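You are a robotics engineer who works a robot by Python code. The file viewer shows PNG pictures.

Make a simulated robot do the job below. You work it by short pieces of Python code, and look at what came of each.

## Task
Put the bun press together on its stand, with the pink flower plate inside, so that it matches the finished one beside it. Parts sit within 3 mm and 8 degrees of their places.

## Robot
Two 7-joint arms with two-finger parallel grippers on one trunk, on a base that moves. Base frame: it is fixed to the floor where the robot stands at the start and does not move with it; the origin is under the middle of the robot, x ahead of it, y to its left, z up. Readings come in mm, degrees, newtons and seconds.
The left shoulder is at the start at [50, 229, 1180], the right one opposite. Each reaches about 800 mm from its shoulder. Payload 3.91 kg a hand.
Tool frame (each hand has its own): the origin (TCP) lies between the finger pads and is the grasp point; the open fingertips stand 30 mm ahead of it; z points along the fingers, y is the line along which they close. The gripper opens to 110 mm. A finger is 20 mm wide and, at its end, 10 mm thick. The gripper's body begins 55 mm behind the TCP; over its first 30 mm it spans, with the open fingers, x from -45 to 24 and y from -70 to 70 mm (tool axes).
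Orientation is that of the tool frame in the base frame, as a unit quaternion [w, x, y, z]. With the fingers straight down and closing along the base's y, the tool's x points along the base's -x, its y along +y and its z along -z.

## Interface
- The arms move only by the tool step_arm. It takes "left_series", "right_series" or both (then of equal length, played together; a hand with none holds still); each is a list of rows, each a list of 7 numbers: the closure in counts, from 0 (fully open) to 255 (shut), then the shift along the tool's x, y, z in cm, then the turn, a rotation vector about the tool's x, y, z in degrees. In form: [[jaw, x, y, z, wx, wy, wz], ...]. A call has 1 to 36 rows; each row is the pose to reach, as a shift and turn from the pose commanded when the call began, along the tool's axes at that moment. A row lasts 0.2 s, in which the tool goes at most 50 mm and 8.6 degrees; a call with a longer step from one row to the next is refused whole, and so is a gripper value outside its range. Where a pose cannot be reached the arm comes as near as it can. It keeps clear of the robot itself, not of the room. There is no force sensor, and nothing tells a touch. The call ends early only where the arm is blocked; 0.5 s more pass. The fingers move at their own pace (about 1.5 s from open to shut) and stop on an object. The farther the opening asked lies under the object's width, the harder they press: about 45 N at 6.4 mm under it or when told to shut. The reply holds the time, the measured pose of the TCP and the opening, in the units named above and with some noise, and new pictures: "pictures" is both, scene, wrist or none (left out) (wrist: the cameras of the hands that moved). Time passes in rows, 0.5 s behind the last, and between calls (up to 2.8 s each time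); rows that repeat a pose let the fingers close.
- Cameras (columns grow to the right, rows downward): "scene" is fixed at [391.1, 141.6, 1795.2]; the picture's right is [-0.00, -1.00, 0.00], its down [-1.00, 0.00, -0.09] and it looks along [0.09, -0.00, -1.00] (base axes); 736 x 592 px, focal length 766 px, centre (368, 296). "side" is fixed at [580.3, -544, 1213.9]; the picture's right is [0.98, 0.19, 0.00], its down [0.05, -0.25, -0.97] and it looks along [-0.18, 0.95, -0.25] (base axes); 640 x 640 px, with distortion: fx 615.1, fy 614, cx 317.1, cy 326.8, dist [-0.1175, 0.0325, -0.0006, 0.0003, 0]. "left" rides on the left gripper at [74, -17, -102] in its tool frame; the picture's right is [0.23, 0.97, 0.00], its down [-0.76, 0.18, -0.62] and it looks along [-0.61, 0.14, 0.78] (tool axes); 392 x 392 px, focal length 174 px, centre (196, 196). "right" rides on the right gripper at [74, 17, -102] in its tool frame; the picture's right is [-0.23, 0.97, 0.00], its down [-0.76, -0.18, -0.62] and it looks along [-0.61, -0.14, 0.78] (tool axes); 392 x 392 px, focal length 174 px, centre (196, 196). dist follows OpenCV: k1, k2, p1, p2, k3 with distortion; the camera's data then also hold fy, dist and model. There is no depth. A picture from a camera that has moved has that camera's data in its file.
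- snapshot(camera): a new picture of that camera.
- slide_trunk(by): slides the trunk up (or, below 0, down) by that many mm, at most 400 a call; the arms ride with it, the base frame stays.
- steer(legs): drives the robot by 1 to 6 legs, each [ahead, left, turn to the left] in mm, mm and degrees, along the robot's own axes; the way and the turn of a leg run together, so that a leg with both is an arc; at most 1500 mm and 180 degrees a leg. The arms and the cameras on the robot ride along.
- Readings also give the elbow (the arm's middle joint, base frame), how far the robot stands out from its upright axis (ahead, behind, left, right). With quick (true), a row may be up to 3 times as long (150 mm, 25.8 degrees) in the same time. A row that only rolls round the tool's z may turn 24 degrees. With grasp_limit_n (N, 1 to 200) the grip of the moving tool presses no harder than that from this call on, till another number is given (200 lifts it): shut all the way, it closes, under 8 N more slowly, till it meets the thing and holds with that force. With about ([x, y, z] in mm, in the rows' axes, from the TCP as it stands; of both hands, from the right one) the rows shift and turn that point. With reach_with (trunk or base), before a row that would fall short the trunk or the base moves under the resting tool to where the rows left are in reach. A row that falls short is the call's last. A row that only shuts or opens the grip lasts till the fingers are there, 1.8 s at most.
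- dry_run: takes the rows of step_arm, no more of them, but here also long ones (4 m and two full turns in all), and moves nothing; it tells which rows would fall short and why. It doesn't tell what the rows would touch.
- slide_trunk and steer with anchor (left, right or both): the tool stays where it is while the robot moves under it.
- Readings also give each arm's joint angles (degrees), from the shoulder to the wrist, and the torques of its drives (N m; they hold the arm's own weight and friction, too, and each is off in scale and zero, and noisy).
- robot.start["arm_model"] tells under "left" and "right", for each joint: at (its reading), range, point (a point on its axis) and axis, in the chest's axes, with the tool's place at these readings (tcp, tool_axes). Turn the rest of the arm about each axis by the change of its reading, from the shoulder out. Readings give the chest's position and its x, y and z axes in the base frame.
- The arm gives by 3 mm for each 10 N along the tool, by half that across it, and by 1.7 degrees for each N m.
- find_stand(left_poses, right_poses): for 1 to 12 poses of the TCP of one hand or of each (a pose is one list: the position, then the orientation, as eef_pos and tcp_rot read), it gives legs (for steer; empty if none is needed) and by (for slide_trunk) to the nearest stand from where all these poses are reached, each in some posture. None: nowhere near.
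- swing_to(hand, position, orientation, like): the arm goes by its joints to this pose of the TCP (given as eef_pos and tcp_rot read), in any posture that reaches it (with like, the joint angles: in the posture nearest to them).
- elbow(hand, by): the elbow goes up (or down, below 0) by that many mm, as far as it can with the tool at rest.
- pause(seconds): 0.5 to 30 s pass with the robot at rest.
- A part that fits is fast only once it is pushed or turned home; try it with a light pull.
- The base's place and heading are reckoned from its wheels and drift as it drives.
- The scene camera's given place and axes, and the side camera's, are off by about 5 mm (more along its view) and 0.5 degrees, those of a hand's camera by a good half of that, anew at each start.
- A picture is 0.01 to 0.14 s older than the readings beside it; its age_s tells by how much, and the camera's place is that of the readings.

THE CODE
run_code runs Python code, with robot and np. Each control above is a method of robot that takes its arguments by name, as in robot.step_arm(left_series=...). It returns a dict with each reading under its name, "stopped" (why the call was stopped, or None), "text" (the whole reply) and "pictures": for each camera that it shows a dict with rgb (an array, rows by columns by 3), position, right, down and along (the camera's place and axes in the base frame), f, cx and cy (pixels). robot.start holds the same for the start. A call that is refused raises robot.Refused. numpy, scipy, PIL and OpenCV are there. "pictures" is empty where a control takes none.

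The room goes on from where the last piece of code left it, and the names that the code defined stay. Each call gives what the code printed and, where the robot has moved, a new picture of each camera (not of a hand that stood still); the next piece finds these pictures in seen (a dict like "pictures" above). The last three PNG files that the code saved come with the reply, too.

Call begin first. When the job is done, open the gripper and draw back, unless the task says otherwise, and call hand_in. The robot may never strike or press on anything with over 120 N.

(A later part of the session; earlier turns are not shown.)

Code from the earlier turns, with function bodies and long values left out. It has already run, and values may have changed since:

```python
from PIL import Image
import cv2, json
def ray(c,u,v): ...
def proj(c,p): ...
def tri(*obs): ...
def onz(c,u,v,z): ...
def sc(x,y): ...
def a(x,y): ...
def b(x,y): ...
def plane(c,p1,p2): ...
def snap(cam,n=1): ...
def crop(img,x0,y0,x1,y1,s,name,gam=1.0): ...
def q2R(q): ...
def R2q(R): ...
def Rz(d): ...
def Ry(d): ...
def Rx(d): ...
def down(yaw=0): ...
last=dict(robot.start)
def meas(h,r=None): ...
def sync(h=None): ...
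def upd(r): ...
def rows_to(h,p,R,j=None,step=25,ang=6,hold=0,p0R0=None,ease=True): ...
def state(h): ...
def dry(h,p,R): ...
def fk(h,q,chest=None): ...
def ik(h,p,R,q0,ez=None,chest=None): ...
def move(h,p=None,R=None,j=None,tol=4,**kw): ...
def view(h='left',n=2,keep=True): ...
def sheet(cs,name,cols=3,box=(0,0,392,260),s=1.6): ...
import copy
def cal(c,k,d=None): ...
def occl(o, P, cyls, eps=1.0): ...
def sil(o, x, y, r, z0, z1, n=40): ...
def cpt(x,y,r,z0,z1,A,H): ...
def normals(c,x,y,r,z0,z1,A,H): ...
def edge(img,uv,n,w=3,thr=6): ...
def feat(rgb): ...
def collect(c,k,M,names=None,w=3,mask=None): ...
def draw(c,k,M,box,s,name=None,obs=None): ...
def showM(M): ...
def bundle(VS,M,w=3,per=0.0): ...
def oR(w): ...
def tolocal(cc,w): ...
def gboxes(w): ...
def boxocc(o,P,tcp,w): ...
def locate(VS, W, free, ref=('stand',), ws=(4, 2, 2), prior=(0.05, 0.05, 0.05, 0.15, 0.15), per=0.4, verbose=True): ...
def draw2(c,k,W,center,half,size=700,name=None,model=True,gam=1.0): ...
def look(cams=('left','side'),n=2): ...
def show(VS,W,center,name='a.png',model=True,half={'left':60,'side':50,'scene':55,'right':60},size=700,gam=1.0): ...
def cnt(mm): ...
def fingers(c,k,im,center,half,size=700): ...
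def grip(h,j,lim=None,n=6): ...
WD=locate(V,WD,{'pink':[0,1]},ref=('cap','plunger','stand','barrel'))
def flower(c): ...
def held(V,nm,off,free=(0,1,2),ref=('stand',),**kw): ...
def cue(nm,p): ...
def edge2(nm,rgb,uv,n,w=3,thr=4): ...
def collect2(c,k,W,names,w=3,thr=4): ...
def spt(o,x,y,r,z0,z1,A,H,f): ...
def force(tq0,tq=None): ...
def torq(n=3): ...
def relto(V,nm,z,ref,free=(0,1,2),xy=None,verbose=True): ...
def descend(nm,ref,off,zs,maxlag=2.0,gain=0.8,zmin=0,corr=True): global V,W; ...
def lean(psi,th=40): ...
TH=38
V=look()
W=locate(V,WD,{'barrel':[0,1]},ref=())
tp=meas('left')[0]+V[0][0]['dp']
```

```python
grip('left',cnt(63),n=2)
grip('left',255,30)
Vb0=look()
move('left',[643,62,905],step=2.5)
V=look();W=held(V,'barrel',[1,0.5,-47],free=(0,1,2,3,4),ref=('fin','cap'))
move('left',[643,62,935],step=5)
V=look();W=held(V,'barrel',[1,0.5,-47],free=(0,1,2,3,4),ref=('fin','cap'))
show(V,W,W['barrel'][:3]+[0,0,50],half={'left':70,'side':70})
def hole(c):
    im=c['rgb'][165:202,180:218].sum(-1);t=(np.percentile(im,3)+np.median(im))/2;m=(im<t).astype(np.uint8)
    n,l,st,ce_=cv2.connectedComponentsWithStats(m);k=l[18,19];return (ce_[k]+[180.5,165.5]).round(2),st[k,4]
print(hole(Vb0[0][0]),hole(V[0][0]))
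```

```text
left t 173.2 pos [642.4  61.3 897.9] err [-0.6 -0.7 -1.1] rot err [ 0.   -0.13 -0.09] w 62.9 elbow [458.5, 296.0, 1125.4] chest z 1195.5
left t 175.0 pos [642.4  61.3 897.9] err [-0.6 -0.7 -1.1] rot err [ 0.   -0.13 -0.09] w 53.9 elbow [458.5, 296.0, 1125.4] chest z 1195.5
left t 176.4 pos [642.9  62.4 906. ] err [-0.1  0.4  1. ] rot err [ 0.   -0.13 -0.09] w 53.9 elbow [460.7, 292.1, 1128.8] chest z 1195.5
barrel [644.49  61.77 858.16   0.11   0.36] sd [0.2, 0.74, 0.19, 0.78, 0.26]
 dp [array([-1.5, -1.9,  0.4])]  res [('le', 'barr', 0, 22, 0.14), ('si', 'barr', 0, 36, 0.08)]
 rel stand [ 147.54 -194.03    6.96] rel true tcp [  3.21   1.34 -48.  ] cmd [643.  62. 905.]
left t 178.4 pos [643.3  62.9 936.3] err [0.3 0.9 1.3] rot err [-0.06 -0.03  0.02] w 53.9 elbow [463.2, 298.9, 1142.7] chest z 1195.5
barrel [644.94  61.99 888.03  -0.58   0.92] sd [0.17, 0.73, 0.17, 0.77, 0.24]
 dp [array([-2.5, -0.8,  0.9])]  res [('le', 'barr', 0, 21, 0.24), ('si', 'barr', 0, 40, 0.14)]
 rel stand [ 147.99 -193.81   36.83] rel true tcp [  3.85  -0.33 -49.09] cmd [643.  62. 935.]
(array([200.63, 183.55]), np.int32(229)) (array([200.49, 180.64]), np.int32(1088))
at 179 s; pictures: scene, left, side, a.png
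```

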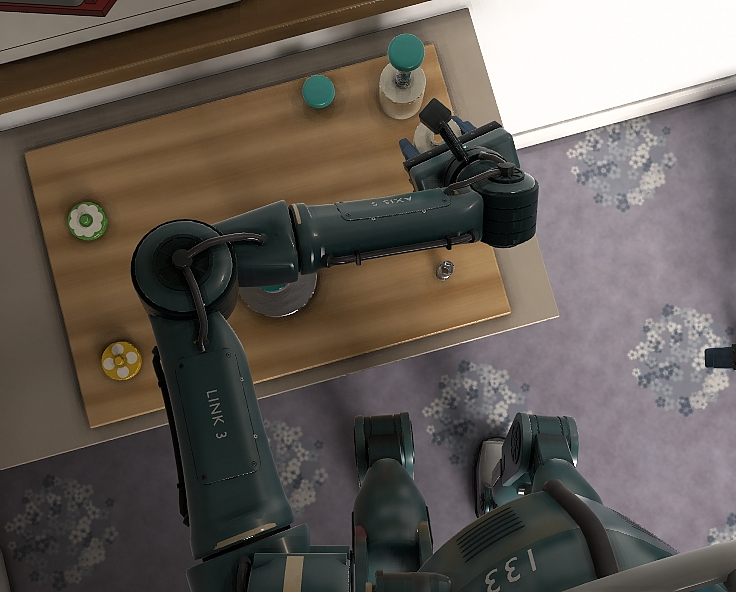

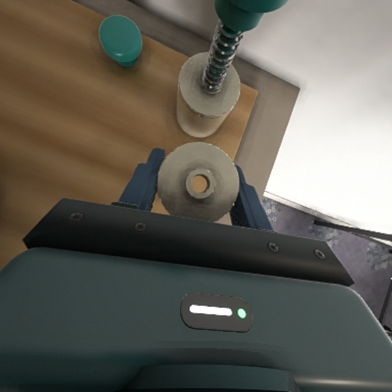

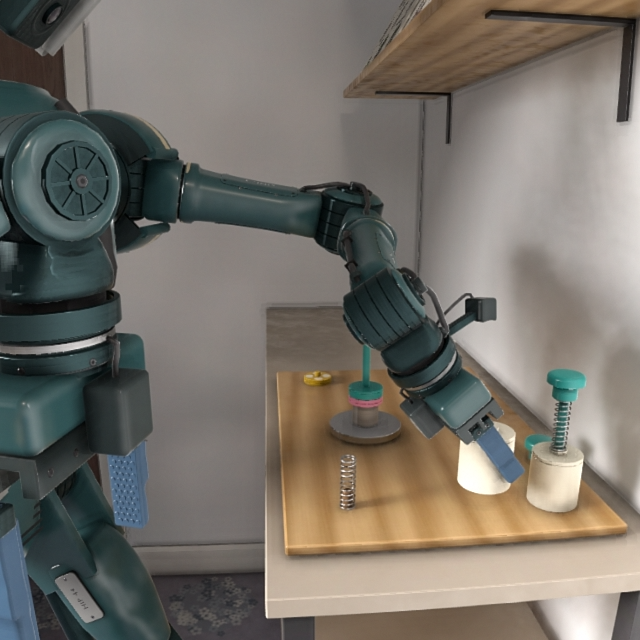

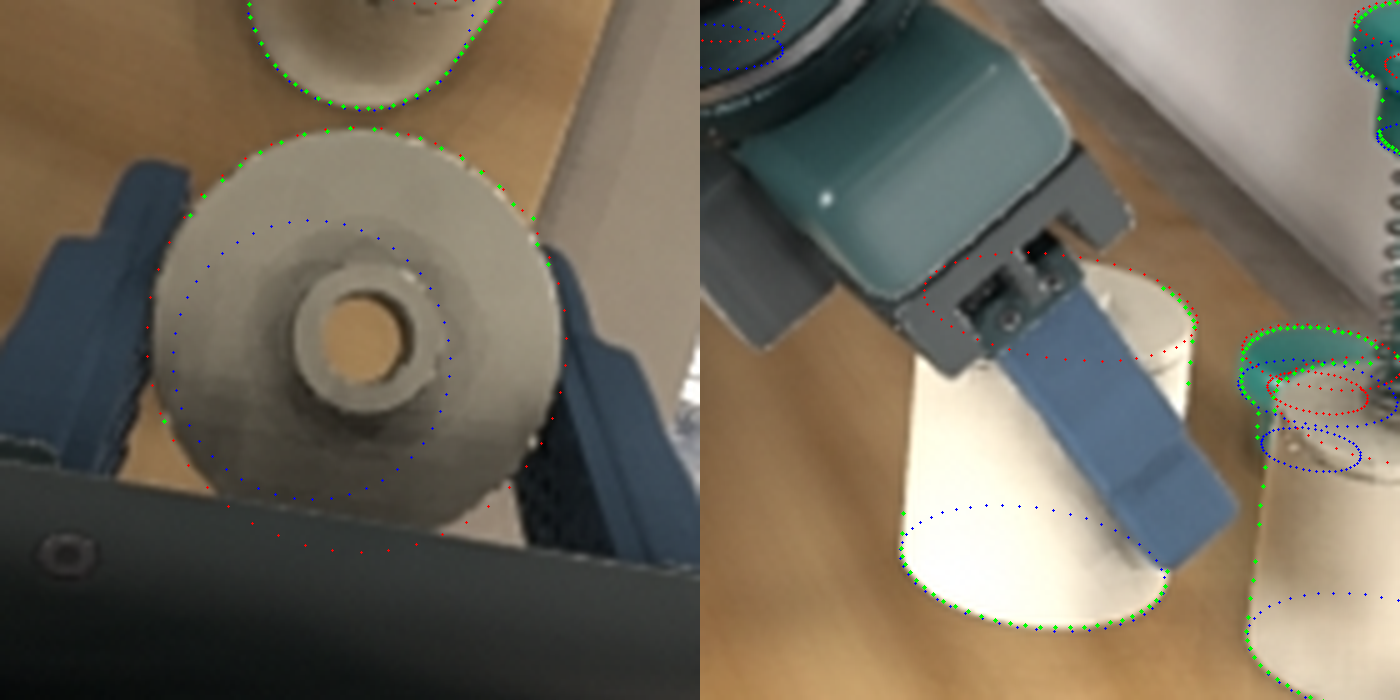

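```python
WD.pop('barrel',None)
move('left',[610,62,1000],step=10)
move('left',[570,120,1058],lean(42,TH),step=12,ang=4)
dry('left',[495.1,255.5,1058],lean(42,TH))
move('left',[495.1,255.5,1058],step=10);print(last['left_joint angles'])
V=look(('left','side','scene'),n=2);W=held(V[:2],'barrel',[1.7,0.5,-47],free=(0,1,2,3,4),ref=('stand','plunger','pink','green','cap'))
show(V,W,W['barrel'][:3]+[0,0,30],half={'left':70,'side':70,'scene':60},size=620)
```

```text
left t 180.9 pos [ 610.    63.2 1000.8] err [0.  1.2 0.8] rot err [-0.21 -0.18 -0.17] w 53.9 elbow [462.2, 311.3, 1170.5] chest z 1195.5
left t 183.0 pos [ 571.4  119.9 1059. ] err [ 1.4 -0.1  1. ] rot err [ 0.14 -0.17 -0.11] w 53.9 elbow [450.8, 339.6, 1237.9] chest z 1200.5
every row is in reach
left t 186.8 pos [ 494.6  255.4 1058.1] err [-0.5 -0.1  0.1] rot err [ 0.17 -0.16 -0.21] w 53.9 elbow [334.8, 465.1, 1250.7] chest z 1197.6
[110.3, 59.8, -109.2, 141.5, 62.6, -101.4, -59.5]
barrel [ 496.05  257.61 1010.44    0.44    1.54] sd [0.23, 0.89, 0.19, 0.98, 0.34]
 dp [array([-0.6, -0.5,  2.4])]  res [('le', 'barr', 0, 20, 0.32), ('si', 'barr', 0, 38, 0.18)]
 rel stand [ -0.9    1.81 159.24] rel true tcp [  2.05   2.56 -50.1 ] cmd [ 495.1  255.5 1058. ]
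at 187 s; pictures: scene, left, side, a.png
```

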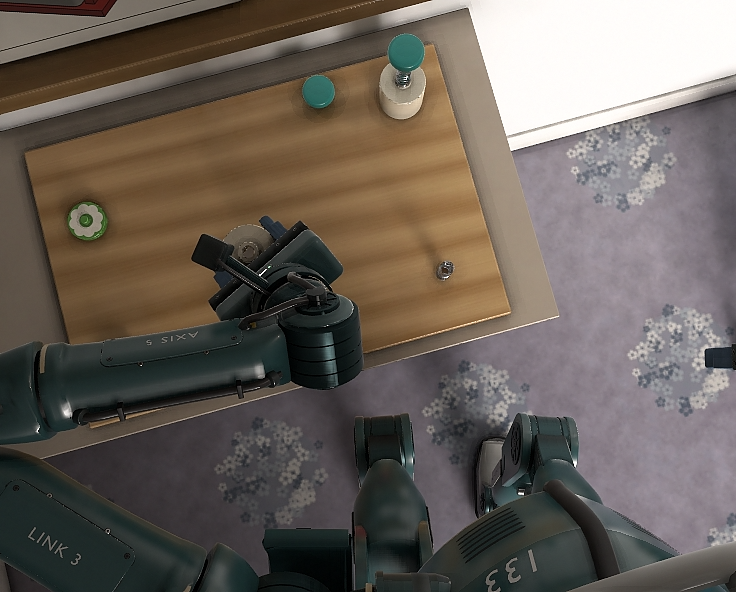

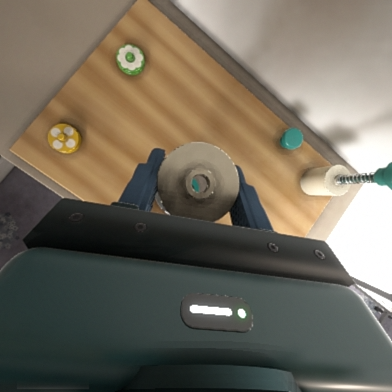

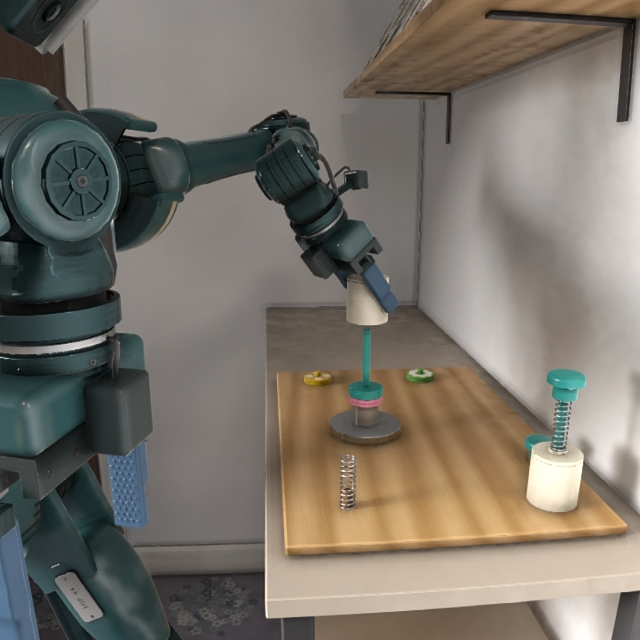

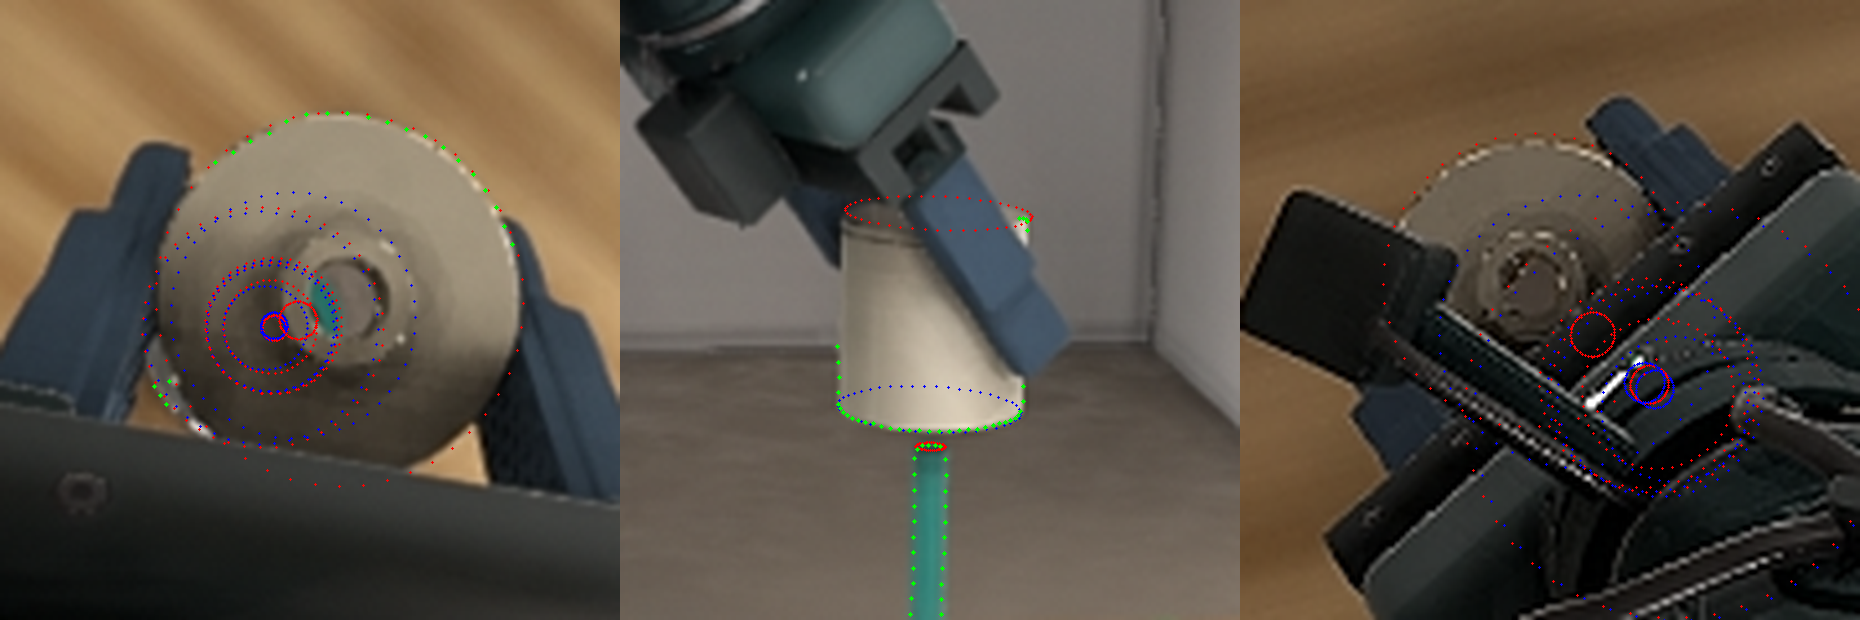

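```python
move('left',[495.1,255.0,997],step=6);print(last['left_joint angles'])
V=look(('left','side','scene'),n=3);W=held(V[:2],'barrel',[1.7,0.5,-47],free=(0,1,2),ref=('stand','plunger','pink','green','cap'))
def holeview(V,W,name='a.png'):
    ims=[]
    for (c,k),h in zip(V,(22,60,22)):
        ce=W['barrel'][:3]+[0,0,63.5 if k!='side' else 20]
        cc=cal(c,k);cc['position']=cc['position']+c.get('dp',0);size=620
        im=draw2(c,k,W,ce,h,size,model=(k=='side'),gam=0.8);u=proj(cc,ce);x0,y0=int(u[0]-h),int(u[1]-h);s=size/(2*h);th=np.linspace(0,2*np.pi,30)
        for w,r,z,col in((W['barrel'],5.5,63.5,(255,0,0)),(W['barrel'],5.5,56,(0,0,255)),(W['plunger'],4.5,93.6,(255,255,0))):
            for p in (proj(cc,cpt(0,0,r,z,z,th,th*0)@oR(w).T+w[:3])-[x0,y0])*s: cv2.circle(im,(int(p[0]),int(p[1])),2,col,-1)
        ims.append(im);print(k,x0,y0,s)
    Image.fromarray(np.hstack(ims)).save(name)
holeview(V,W)
```

```text
left t 189.9 pos [494.3 254.7 997.3] err [-0.8 -0.3  0.3] rot err [ 0.25 -0.17 -0.04] w 53.9 elbow [350.0, 460.1, 1227.7] chest z 1197.6
[101.1, 58.1, -115.1, 140.6, 50.4, -98.0, -54.1]
barrel [495.9  255.16 949.45   0.     0.  ] sd [0.12, 0.16, 0.14]
 dp [array([-1.3, -1.3, -0.1])]  res [('le', 'barr', 0, 20, 0.39), ('si', 'barr', 0, 43, 0.19)]
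 rel stand [-1.05 -0.64 98.25] rel true tcp [  2.93   1.72 -47.71] cmd [495.1 255.  997. ]
left 178 161 14.090909090909092
side 305 290 5.166666666666667
scene 237 238 14.090909090909092
at 190 s; pictures: scene, left, side, a.png
```

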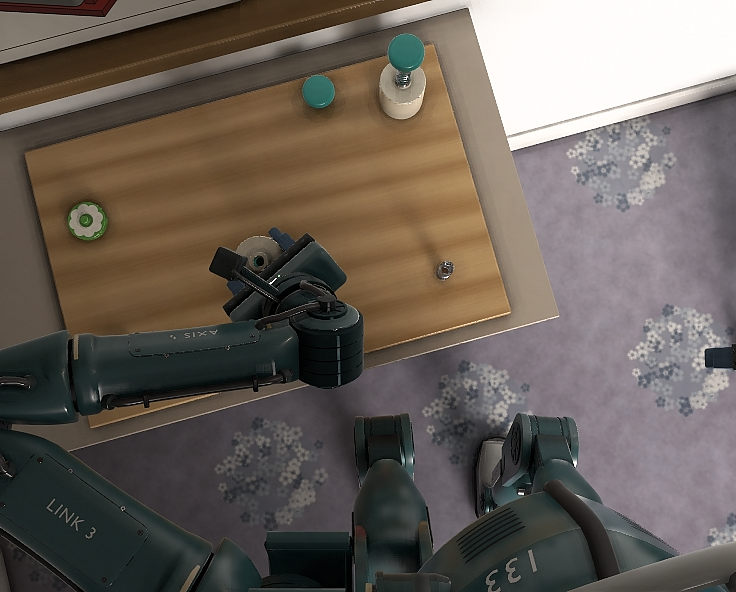

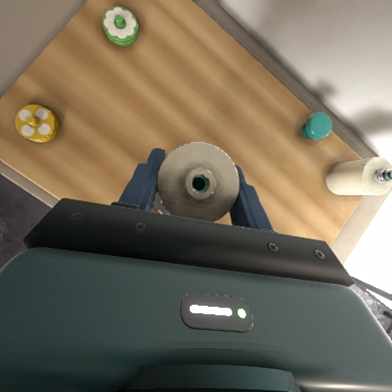

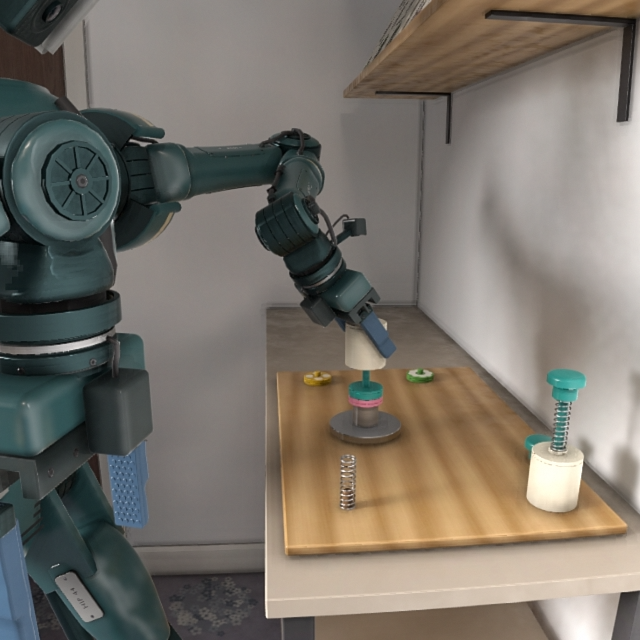

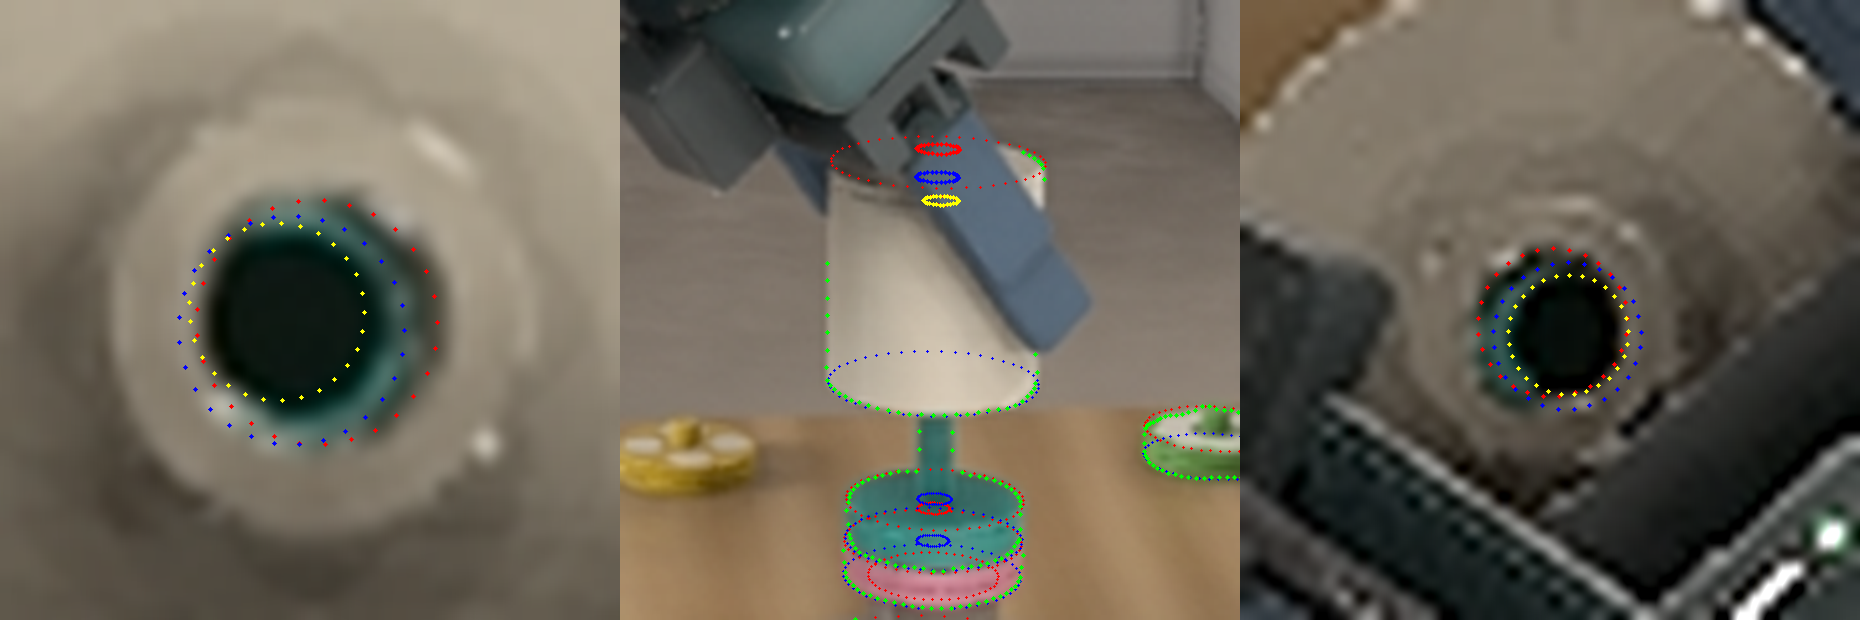

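```python
tq0=torq(2)
move('left',[495.9,254.7,993],step=2)
V=look(('left','side','scene'),n=2);W=held(V[:2],'barrel',[1.7,0.5,-47],free=(0,1,2),ref=('stand','plunger','pink','green','cap'));print('F',force(tq0))
holeview(V,W)
```

```text
left t 192.3 pos [495.3 256.8 993.6] err [-0.6  2.1  0.6] rot err [ 0.06  0.03 -0.09] w 53.9 elbow [351.0, 459.7, 1224.0] chest z 1197.6
barrel [497.14 254.83 945.66   0.     0.  ] sd [0.12, 0.15, 0.13]
 dp [array([-0.8, -1.5,  0.9])]  res [('le', 'barr', 0, 22, 0.36), ('si', 'barr', 0, 43, 0.19)]
 rel stand [ 0.19 -0.97 94.46] rel true tcp [  2.62  -0.37 -48.88] cmd [495.9 254.7 993. ]
F [-0.2  0.3 -0.9]
left 178 161 14.090909090909092
side 306 292 5.166666666666667
scene 238 238 14.090909090909092
at 193 s; pictures: scene, left, side, a.png
```

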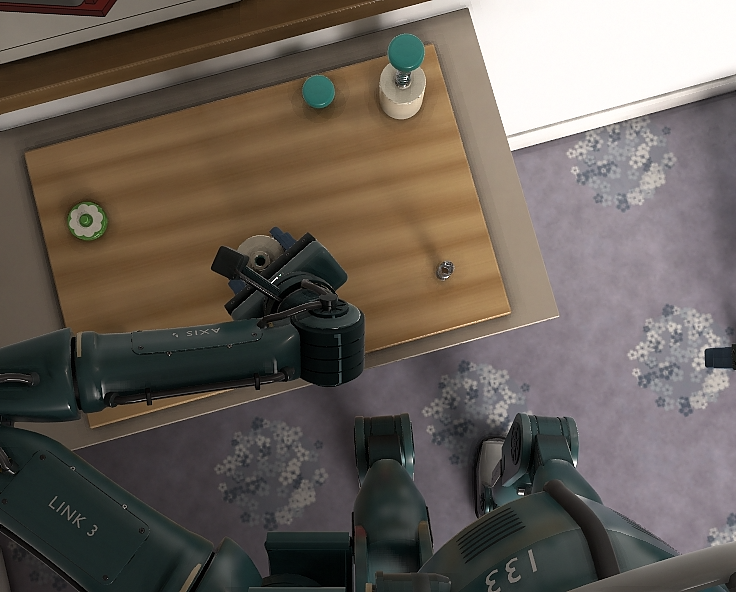

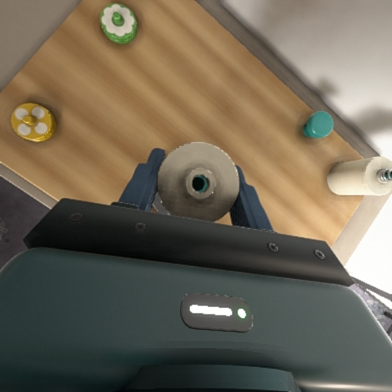

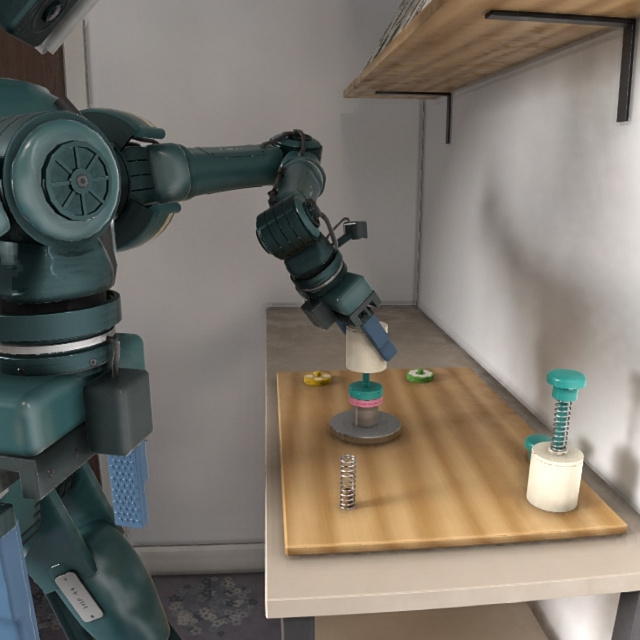

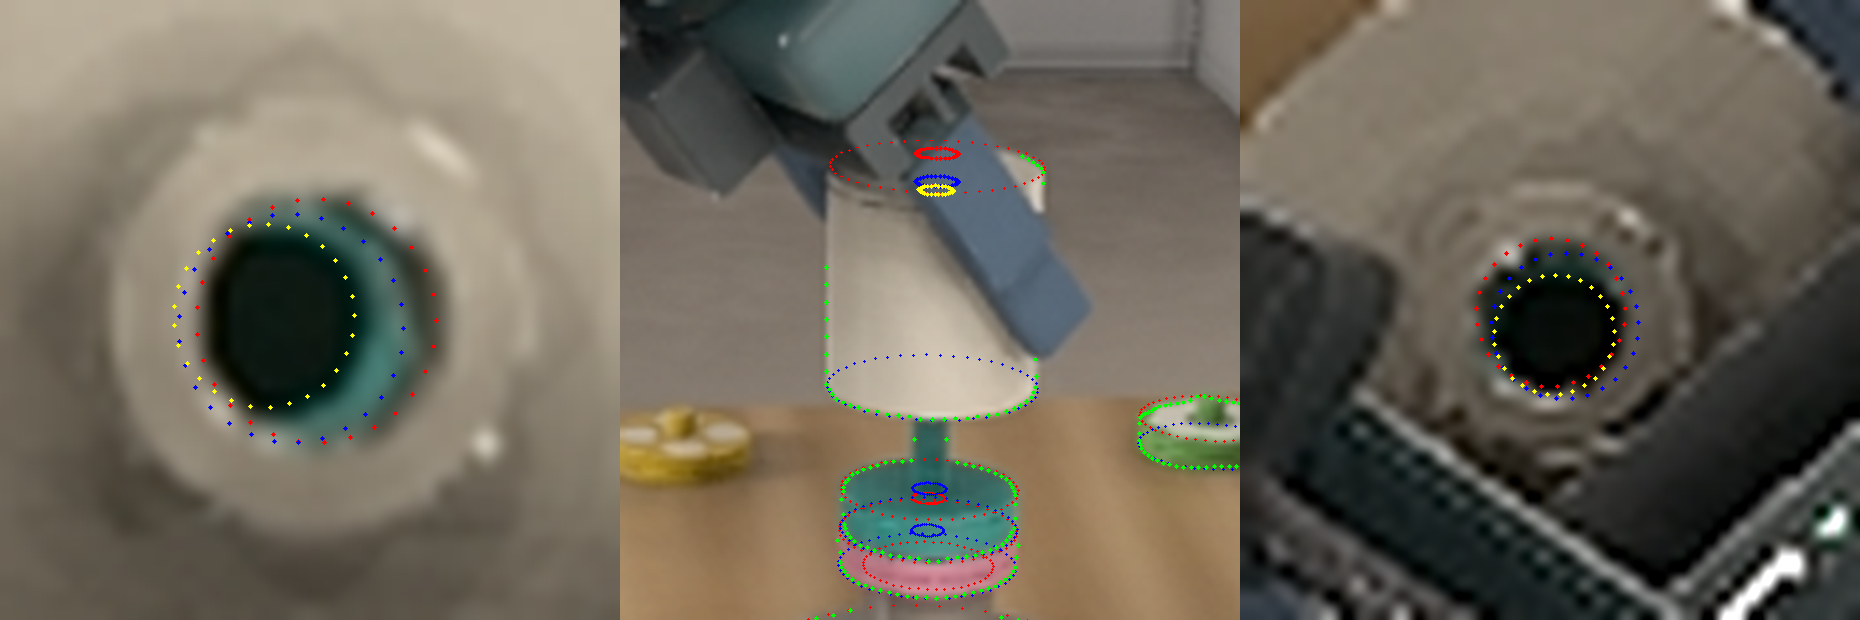

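```python
for z in(991,988.5,986,982):
    move('left',[495.7,255.2,z],step=1.5);upd(robot.pause(seconds=0.5));F=force(tq0);print('F',F)
    if F[2]>3 or meas('left')[0][2]-z>3:break
V=look(('left','side','scene'),n=2);W=held(V[:2],'barrel',[1.7,0.5,-47],free=(0,1,2),ref=('stand','plunger','pink','green','cap'));print('F',force(tq0))
holeview(V,W)
```

```text
left t 193.5 pos [496.1 256.  990.5] err [ 0.4  0.8 -0.5] rot err [ 0.19 -0.2  -0.17] w 53.9 elbow [348.3, 459.9, 1223.1] chest z 1197.6
F [ 0.5  0.1 -0.9]
left t 194.7 pos [496.4 254.7 988.9] err [ 0.7 -0.5  0.4] rot err [ 0.13 -0.06 -0.2 ] w 53.9 elbow [354.3, 460.7, 1220.2] chest z 1197.6
F [ 1.6 -0.6 -1.6]
left t 196.0 pos [496.5 256.4 986.2] err [0.8 1.2 0.2] rot err [ 0.06  0.03 -0.09] w 53.9 elbow [349.4, 463.1, 1218.5] chest z 1197.6
F [-0.4  0.9 -0.3]
left t 197.4 pos [496.3 255.8 981.7] err [ 0.6  0.6 -0.3] rot err [ 0.17 -0.16 -0.21] w 53.9 elbow [352.5, 459.9, 1218.6] chest z 1197.6
F [ 1.7 -0.7 -1.9]
barrel [497.38 255.98 933.7    0.     0.  ] sd [0.12, 0.16, 0.14]
 dp [array([-2.9, -1.6,  0.1])]  res [('le', 'barr', 0, 19, 0.35), ('si', 'barr', 0, 43, 0.2)]
 rel stand [ 0.43  0.18 82.5 ] rel true tcp [  4.05   1.82 -48.31] cmd [495.7 255.2 982. ]
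F [ 0.8 -0.5 -1.2]
left 178 161 14.090909090909092
side 306 300 5.166666666666667
scene 238 239 14.090909090909092
at 198 s; pictures: scene, left, side, a.png
```

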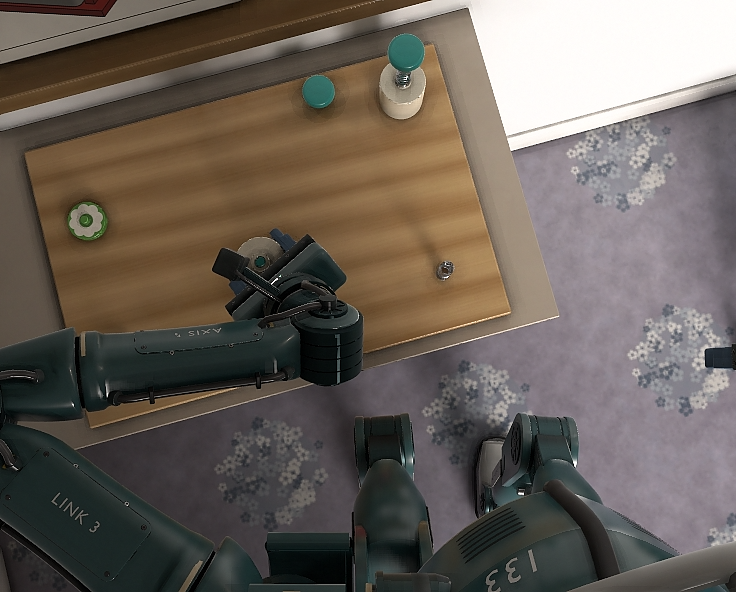

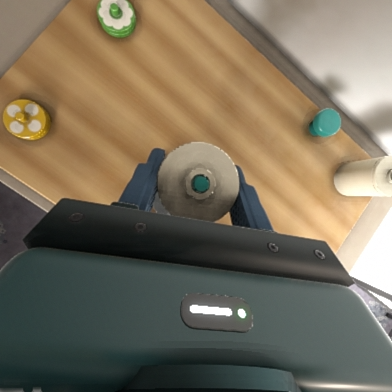

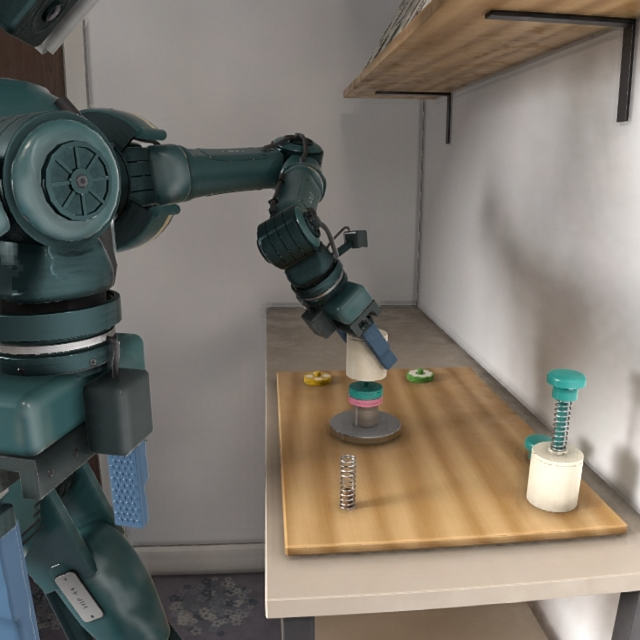

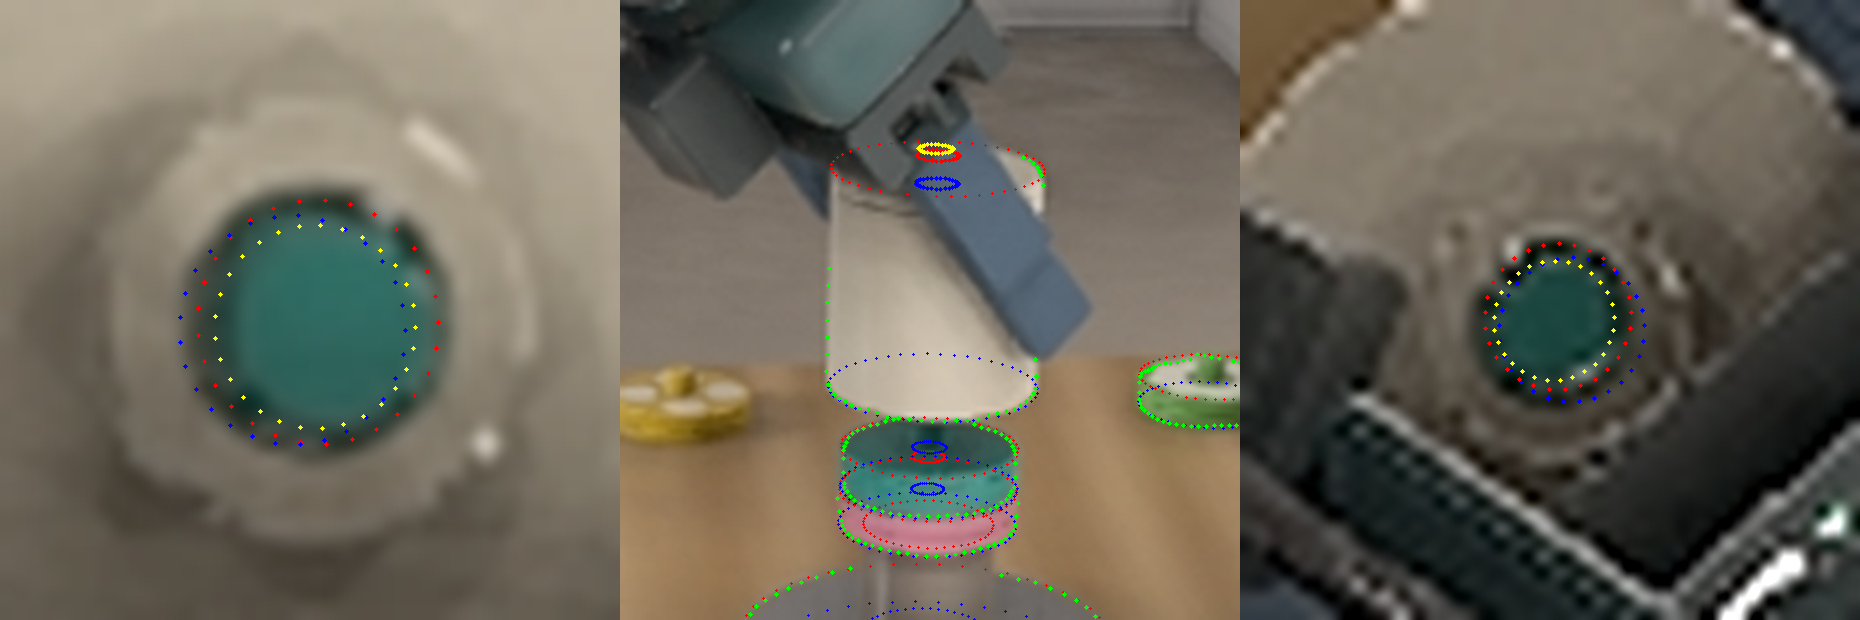

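```python
def lower(xy,zs,step=2.5,Fmax=3.0,lagmax=2.8):
    for z in zs:
        f0=force(tq0)
        move('left',[*xy,z],step=step,tol=20,quiet=True);upd(robot.pause(seconds=0.5));F=force(tq0);print(z,last['left_eef_pos'],'F',F,last['left_grip_width'])
        if F[2]-f0[2]>Fmax or meas('left')[0][2]-z>lagmax:print('resistance');return False
    return True
ok=lower([495.4,255.1],[974,968,965,962.5,960,956,953,950.5,947,940])
V=look(('left','side','scene'),n=2);W=held(V[:2],'barrel',[1.7,0.5,-48.3],free=(0,1,2),ref=('stand','plunger','green','cap'));print('F',force(tq0))
holeview(V,W)
```

```text
974 [494.7, 254.3, 973.5] F [ 1.6 -1.1 -2.7] 53.9
968 [494.9, 257.4, 968.2] F [ 1.6 -0.4 -1.5] 53.9
965 [495.7, 254.9, 964.5] F [ 1.6  0.1 -1.7] 53.9
962.5 [496.1, 255.2, 961.0] F [ 2.3 -1.2 -3.3] 53.9
960 [496.2, 253.9, 960.0] F [ 2.8 -0.9 -3.2] 53.9
956 [495.8, 254.9, 955.2] F [ 2.6 -0.8 -3. ] 53.9
953 [495.2, 254.1, 951.6] F [ 2.2 -0.5 -3.1] 53.9
950.5 [496.6, 256.7, 949.6] F [ 2.2  0.3 -2.6] 53.9
947 [496.3, 255.6, 946.6] F [ 2.9 -1.4 -3.6] 53.9
940 [498.1, 256.3, 940.4] F [ 3.1 -1.4 -4. ] 53.9
barrel [497.64 256.91 892.22   0.     0.  ] sd [0.11, 0.17, 0.14]
 dp [array([-2.8, -1.6,  1.9])]  res [('le', 'barr', 0, 18, 0.1), ('si', 'barr', 0, 43, 0.09)]
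 rel stand [ 0.69  1.11 41.02] rel true tcp [  2.36   2.21 -50.19] cmd [495.4 255.1 940. ]
F [ 3.4 -1.4 -4.1]
left 179 160 14.090909090909092
side 306 329 5.166666666666667
scene 243 244 14.090909090909092
at 211 s; pictures: scene, left, side, a.png
```

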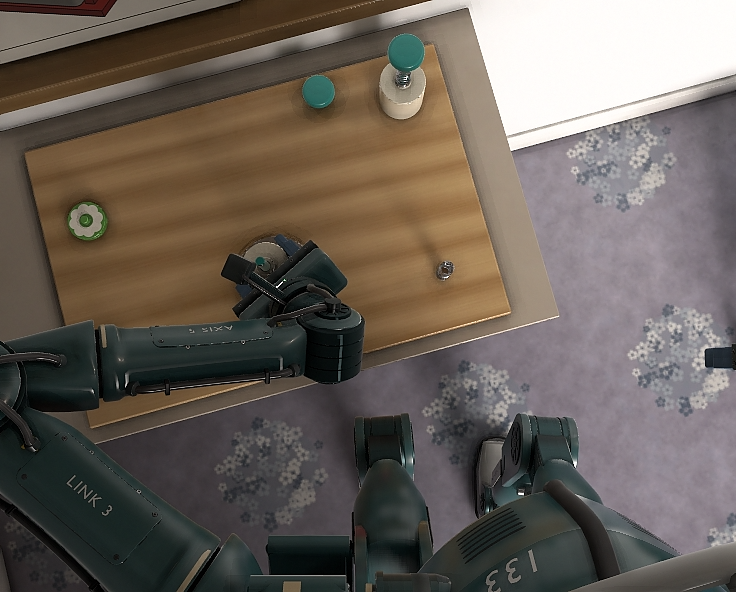

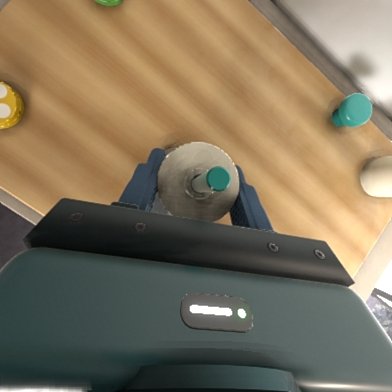

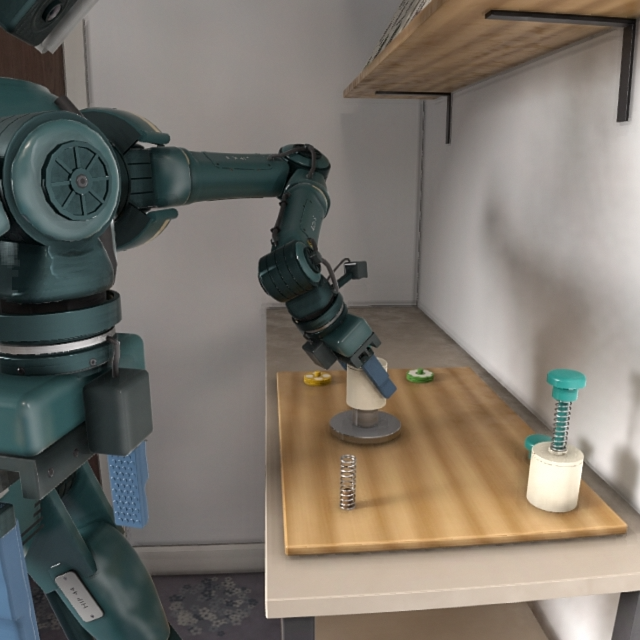

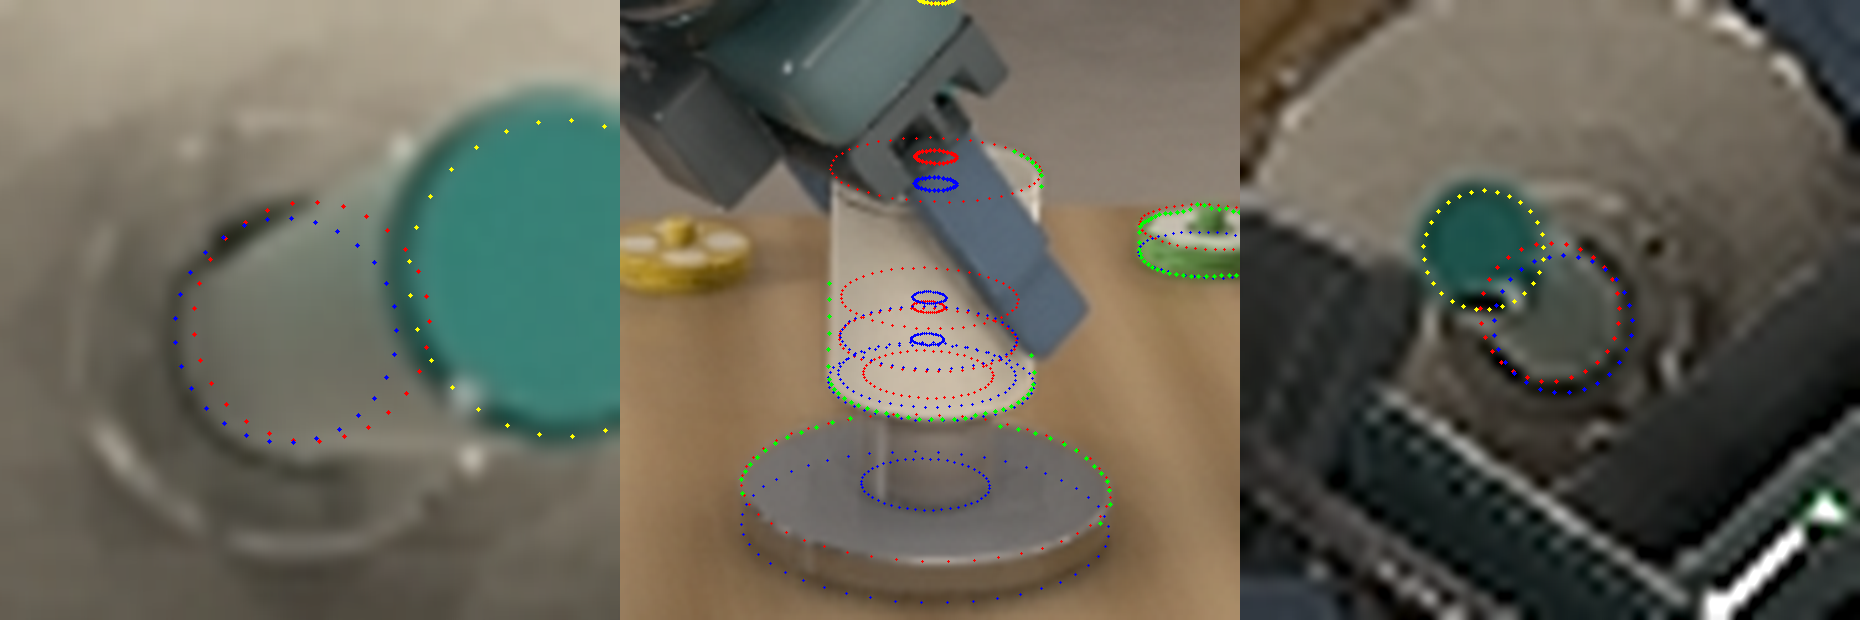

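```python
ok=lower([494.9,254.6],[932,924,917,914,912,910.5,909],step=2.5)
V=look(('left','side','scene'),n=2);W=held(V[:2],'barrel',[1.7,0.5,-47.8],free=(0,1,2),ref=('stand','plunger','green','cap'));print('F',force(tq0))
show(V,W,W['barrel'][:3]+[0,0,50],half={'left':70,'side':70,'scene':60},size=620)
```

```text
932 [495.4, 255.4, 931.9] F [ 3.8 -1.  -4. ] 53.9
924 [496.1, 255.7, 924.2] F [ 4.1 -1.  -5.4] 53.9
917 [495.8, 254.8, 917.0] F [ 4.2 -1.4 -5. ] 53.9
914 [496.5, 254.5, 914.9] F [ 4.2 -1.4 -5.4] 53.9
912 [497.0, 254.4, 911.4] F [ 4.5 -1.6 -5.7] 53.9
910.5 [496.9, 255.7, 911.5] F [ 3.8 -0.6 -4. ] 53.9
909 [495.8, 253.4, 911.5] F [ 5.5 -1.2 -2.3] 53.9
barrel [496.99 254.86 863.83   0.     0.  ] sd [0.15, 0.17, 0.21]
 dp [array([-2.8, -0.1,  1.9])]  res [('le', 'barr', 0, 15, 0.22), ('si', 'barr', 0, 41, 0.28)]
 rel stand [ 0.04 -0.94 12.63] rel true tcp [  3.99   1.56 -49.61] cmd [494.9 254.6 909. ]
F [ 5.1 -1.2 -1.7]
at 221 s; pictures: scene, left, side, a.png
```

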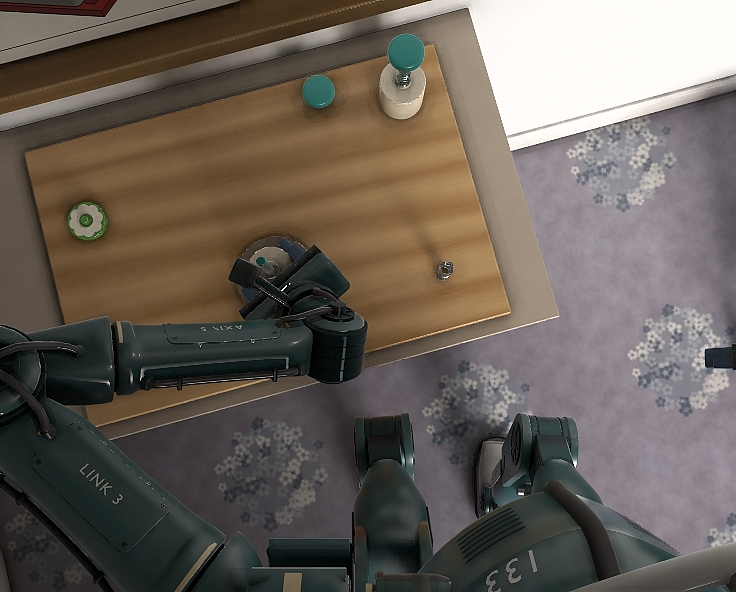

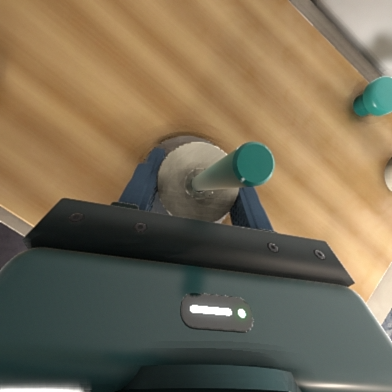

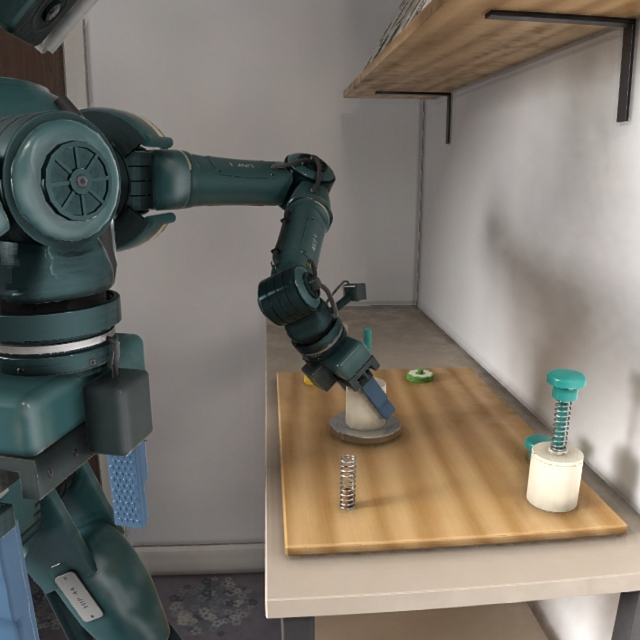

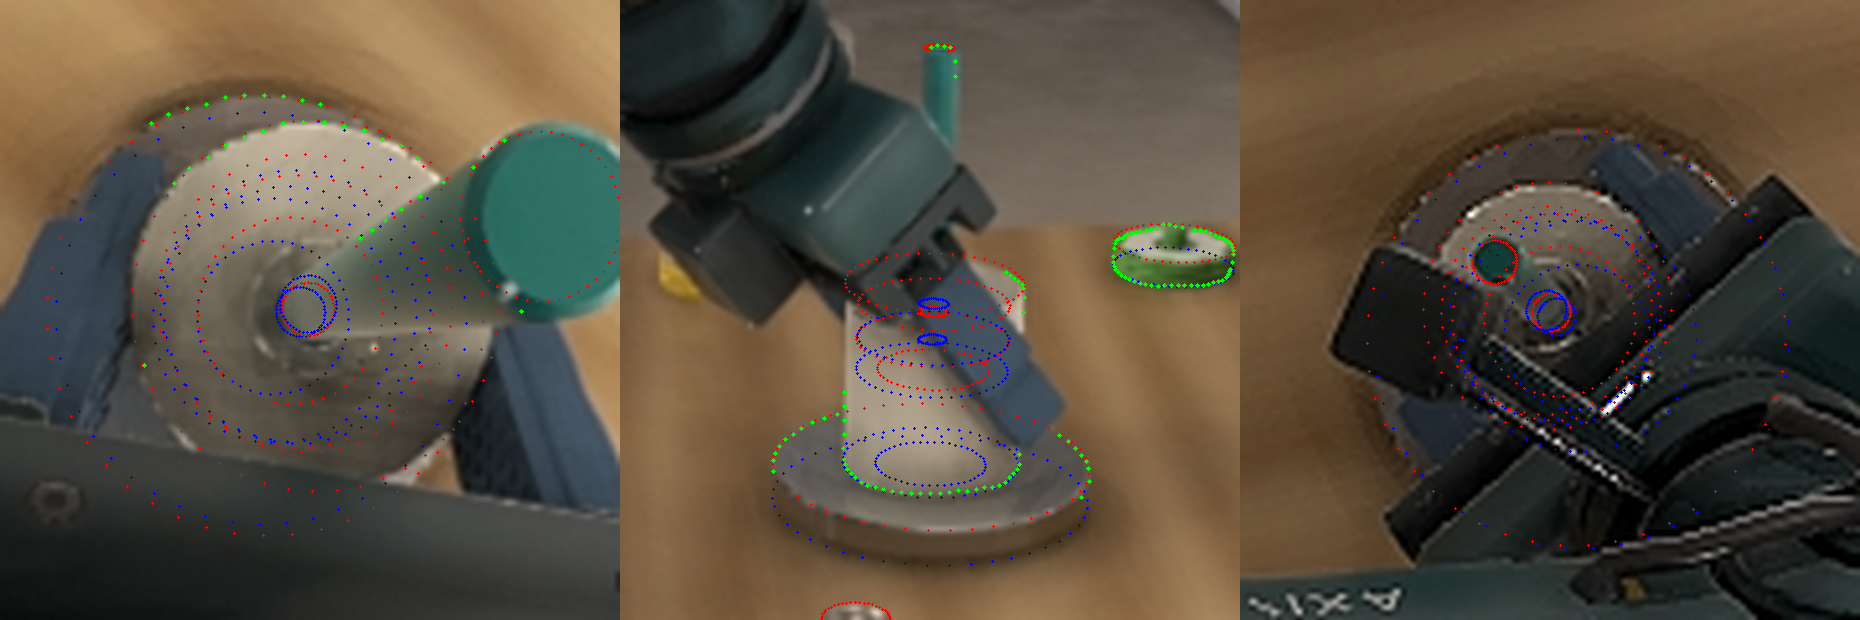

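```python
move('left',[494.9,255.0,911.3],step=2,tol=9)
grip('left',cnt(80),n=4)
move('left',[494.9,255.0,960],step=8)
move('left',[494.9,255.0,1050],step=15)
move('left',[560,120,1050],lean(25,TH),step=20)
move('left',[560,120,1050],down(-155),ang=6)
move('left',[560,120,1050],down(-70),ang=8)
move('left',[545,80,1050],down(15),ang=8);print(last['left_joint angles'])
V=look(('side','scene'),n=3);W=copy.deepcopy(WD);W['barrel']=np.array([497,255.5,863.3,0,0])
W=locate(V,W,{'barrel':[0,1,2],'plunger':[0,1,2]},ref=())
show(V,W,W['barrel'][:3]+[0,0,65],half={'side':60,'scene':50},size=800)
```

```text
left t 222.1 pos [495.  256.  911.3] err [0.1 1.  0. ] rot err [ 0.1  -0.07 -0.1 ] w 53.9 elbow [368.7, 447.4, 1184.7] chest z 1197.9
left t 223.5 pos [495.1 256.  911.4] err [0.2 1.  0.1] rot err [ 0.1  -0.07 -0.1 ] w 79.8 elbow [368.7, 447.4, 1184.7] chest z 1198.0
left t 225.3 pos [494.8 254.3 958.7] err [-0.1 -0.7 -1.3] rot err [ 0.1  -0.07 -0.1 ] w 79.8 elbow [358.9, 456.2, 1209.3] chest z 1198.0
left t 227.1 pos [ 494.6  257.8 1052.2] err [-0.3  2.8  2.2] rot err [ 0.16  0.07 -0.05] w 79.8 elbow [334.2, 467.1, 1247.7] chest z 1194.6
left t 229.3 pos [ 561.1  122.1 1050.8] err [1.1 2.1 0.8] rot err [ 0.28  0.3  -0.09] w 79.8 elbow [427.9, 362.2, 1262.0] chest z 1196.6
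left t 231.0 pos [ 560.7  121.8 1050.6] err [0.7 1.8 0.6] rot err [0.17 0.27 0.07] w 79.8 elbow [419.7, 385.6, 1238.7] chest z 1194.9
left t 233.6 pos [ 559.5  120.8 1049.3] err [-0.5  0.8 -0.7] rot err [ 0.07  0.09 -0.05] w 79.8 elbow [420.4, 383.6, 1251.1] chest z 1194.6
left t 236.1 pos [ 544.4   79.5 1049.1] err [-0.6 -0.5 -0.9] rot err [ 0.01 -0.11  0.17] w 79.8 elbow [432.1, 355.5, 1273.2] chest z 1197.0
[107.4, 32.1, -103.4, 106.3, 103.0, -82.3, 86.8]
barrel [496.99 256.25 863.28   0.     0.  ] sd [0.06, 0.09, 0.19]
plunger [497.51 253.63 905.77   0.     0.  ] sd [0.74, 6.92, 1.83]
 dp []  res [('si', 'barr', 0, 75, 0.25), ('si', 'plun', 1, 33, 0.11), ('sc', 'barr', 0, 74, 0.14)]
at 237 s; pictures: scene, left, side, a.png
```

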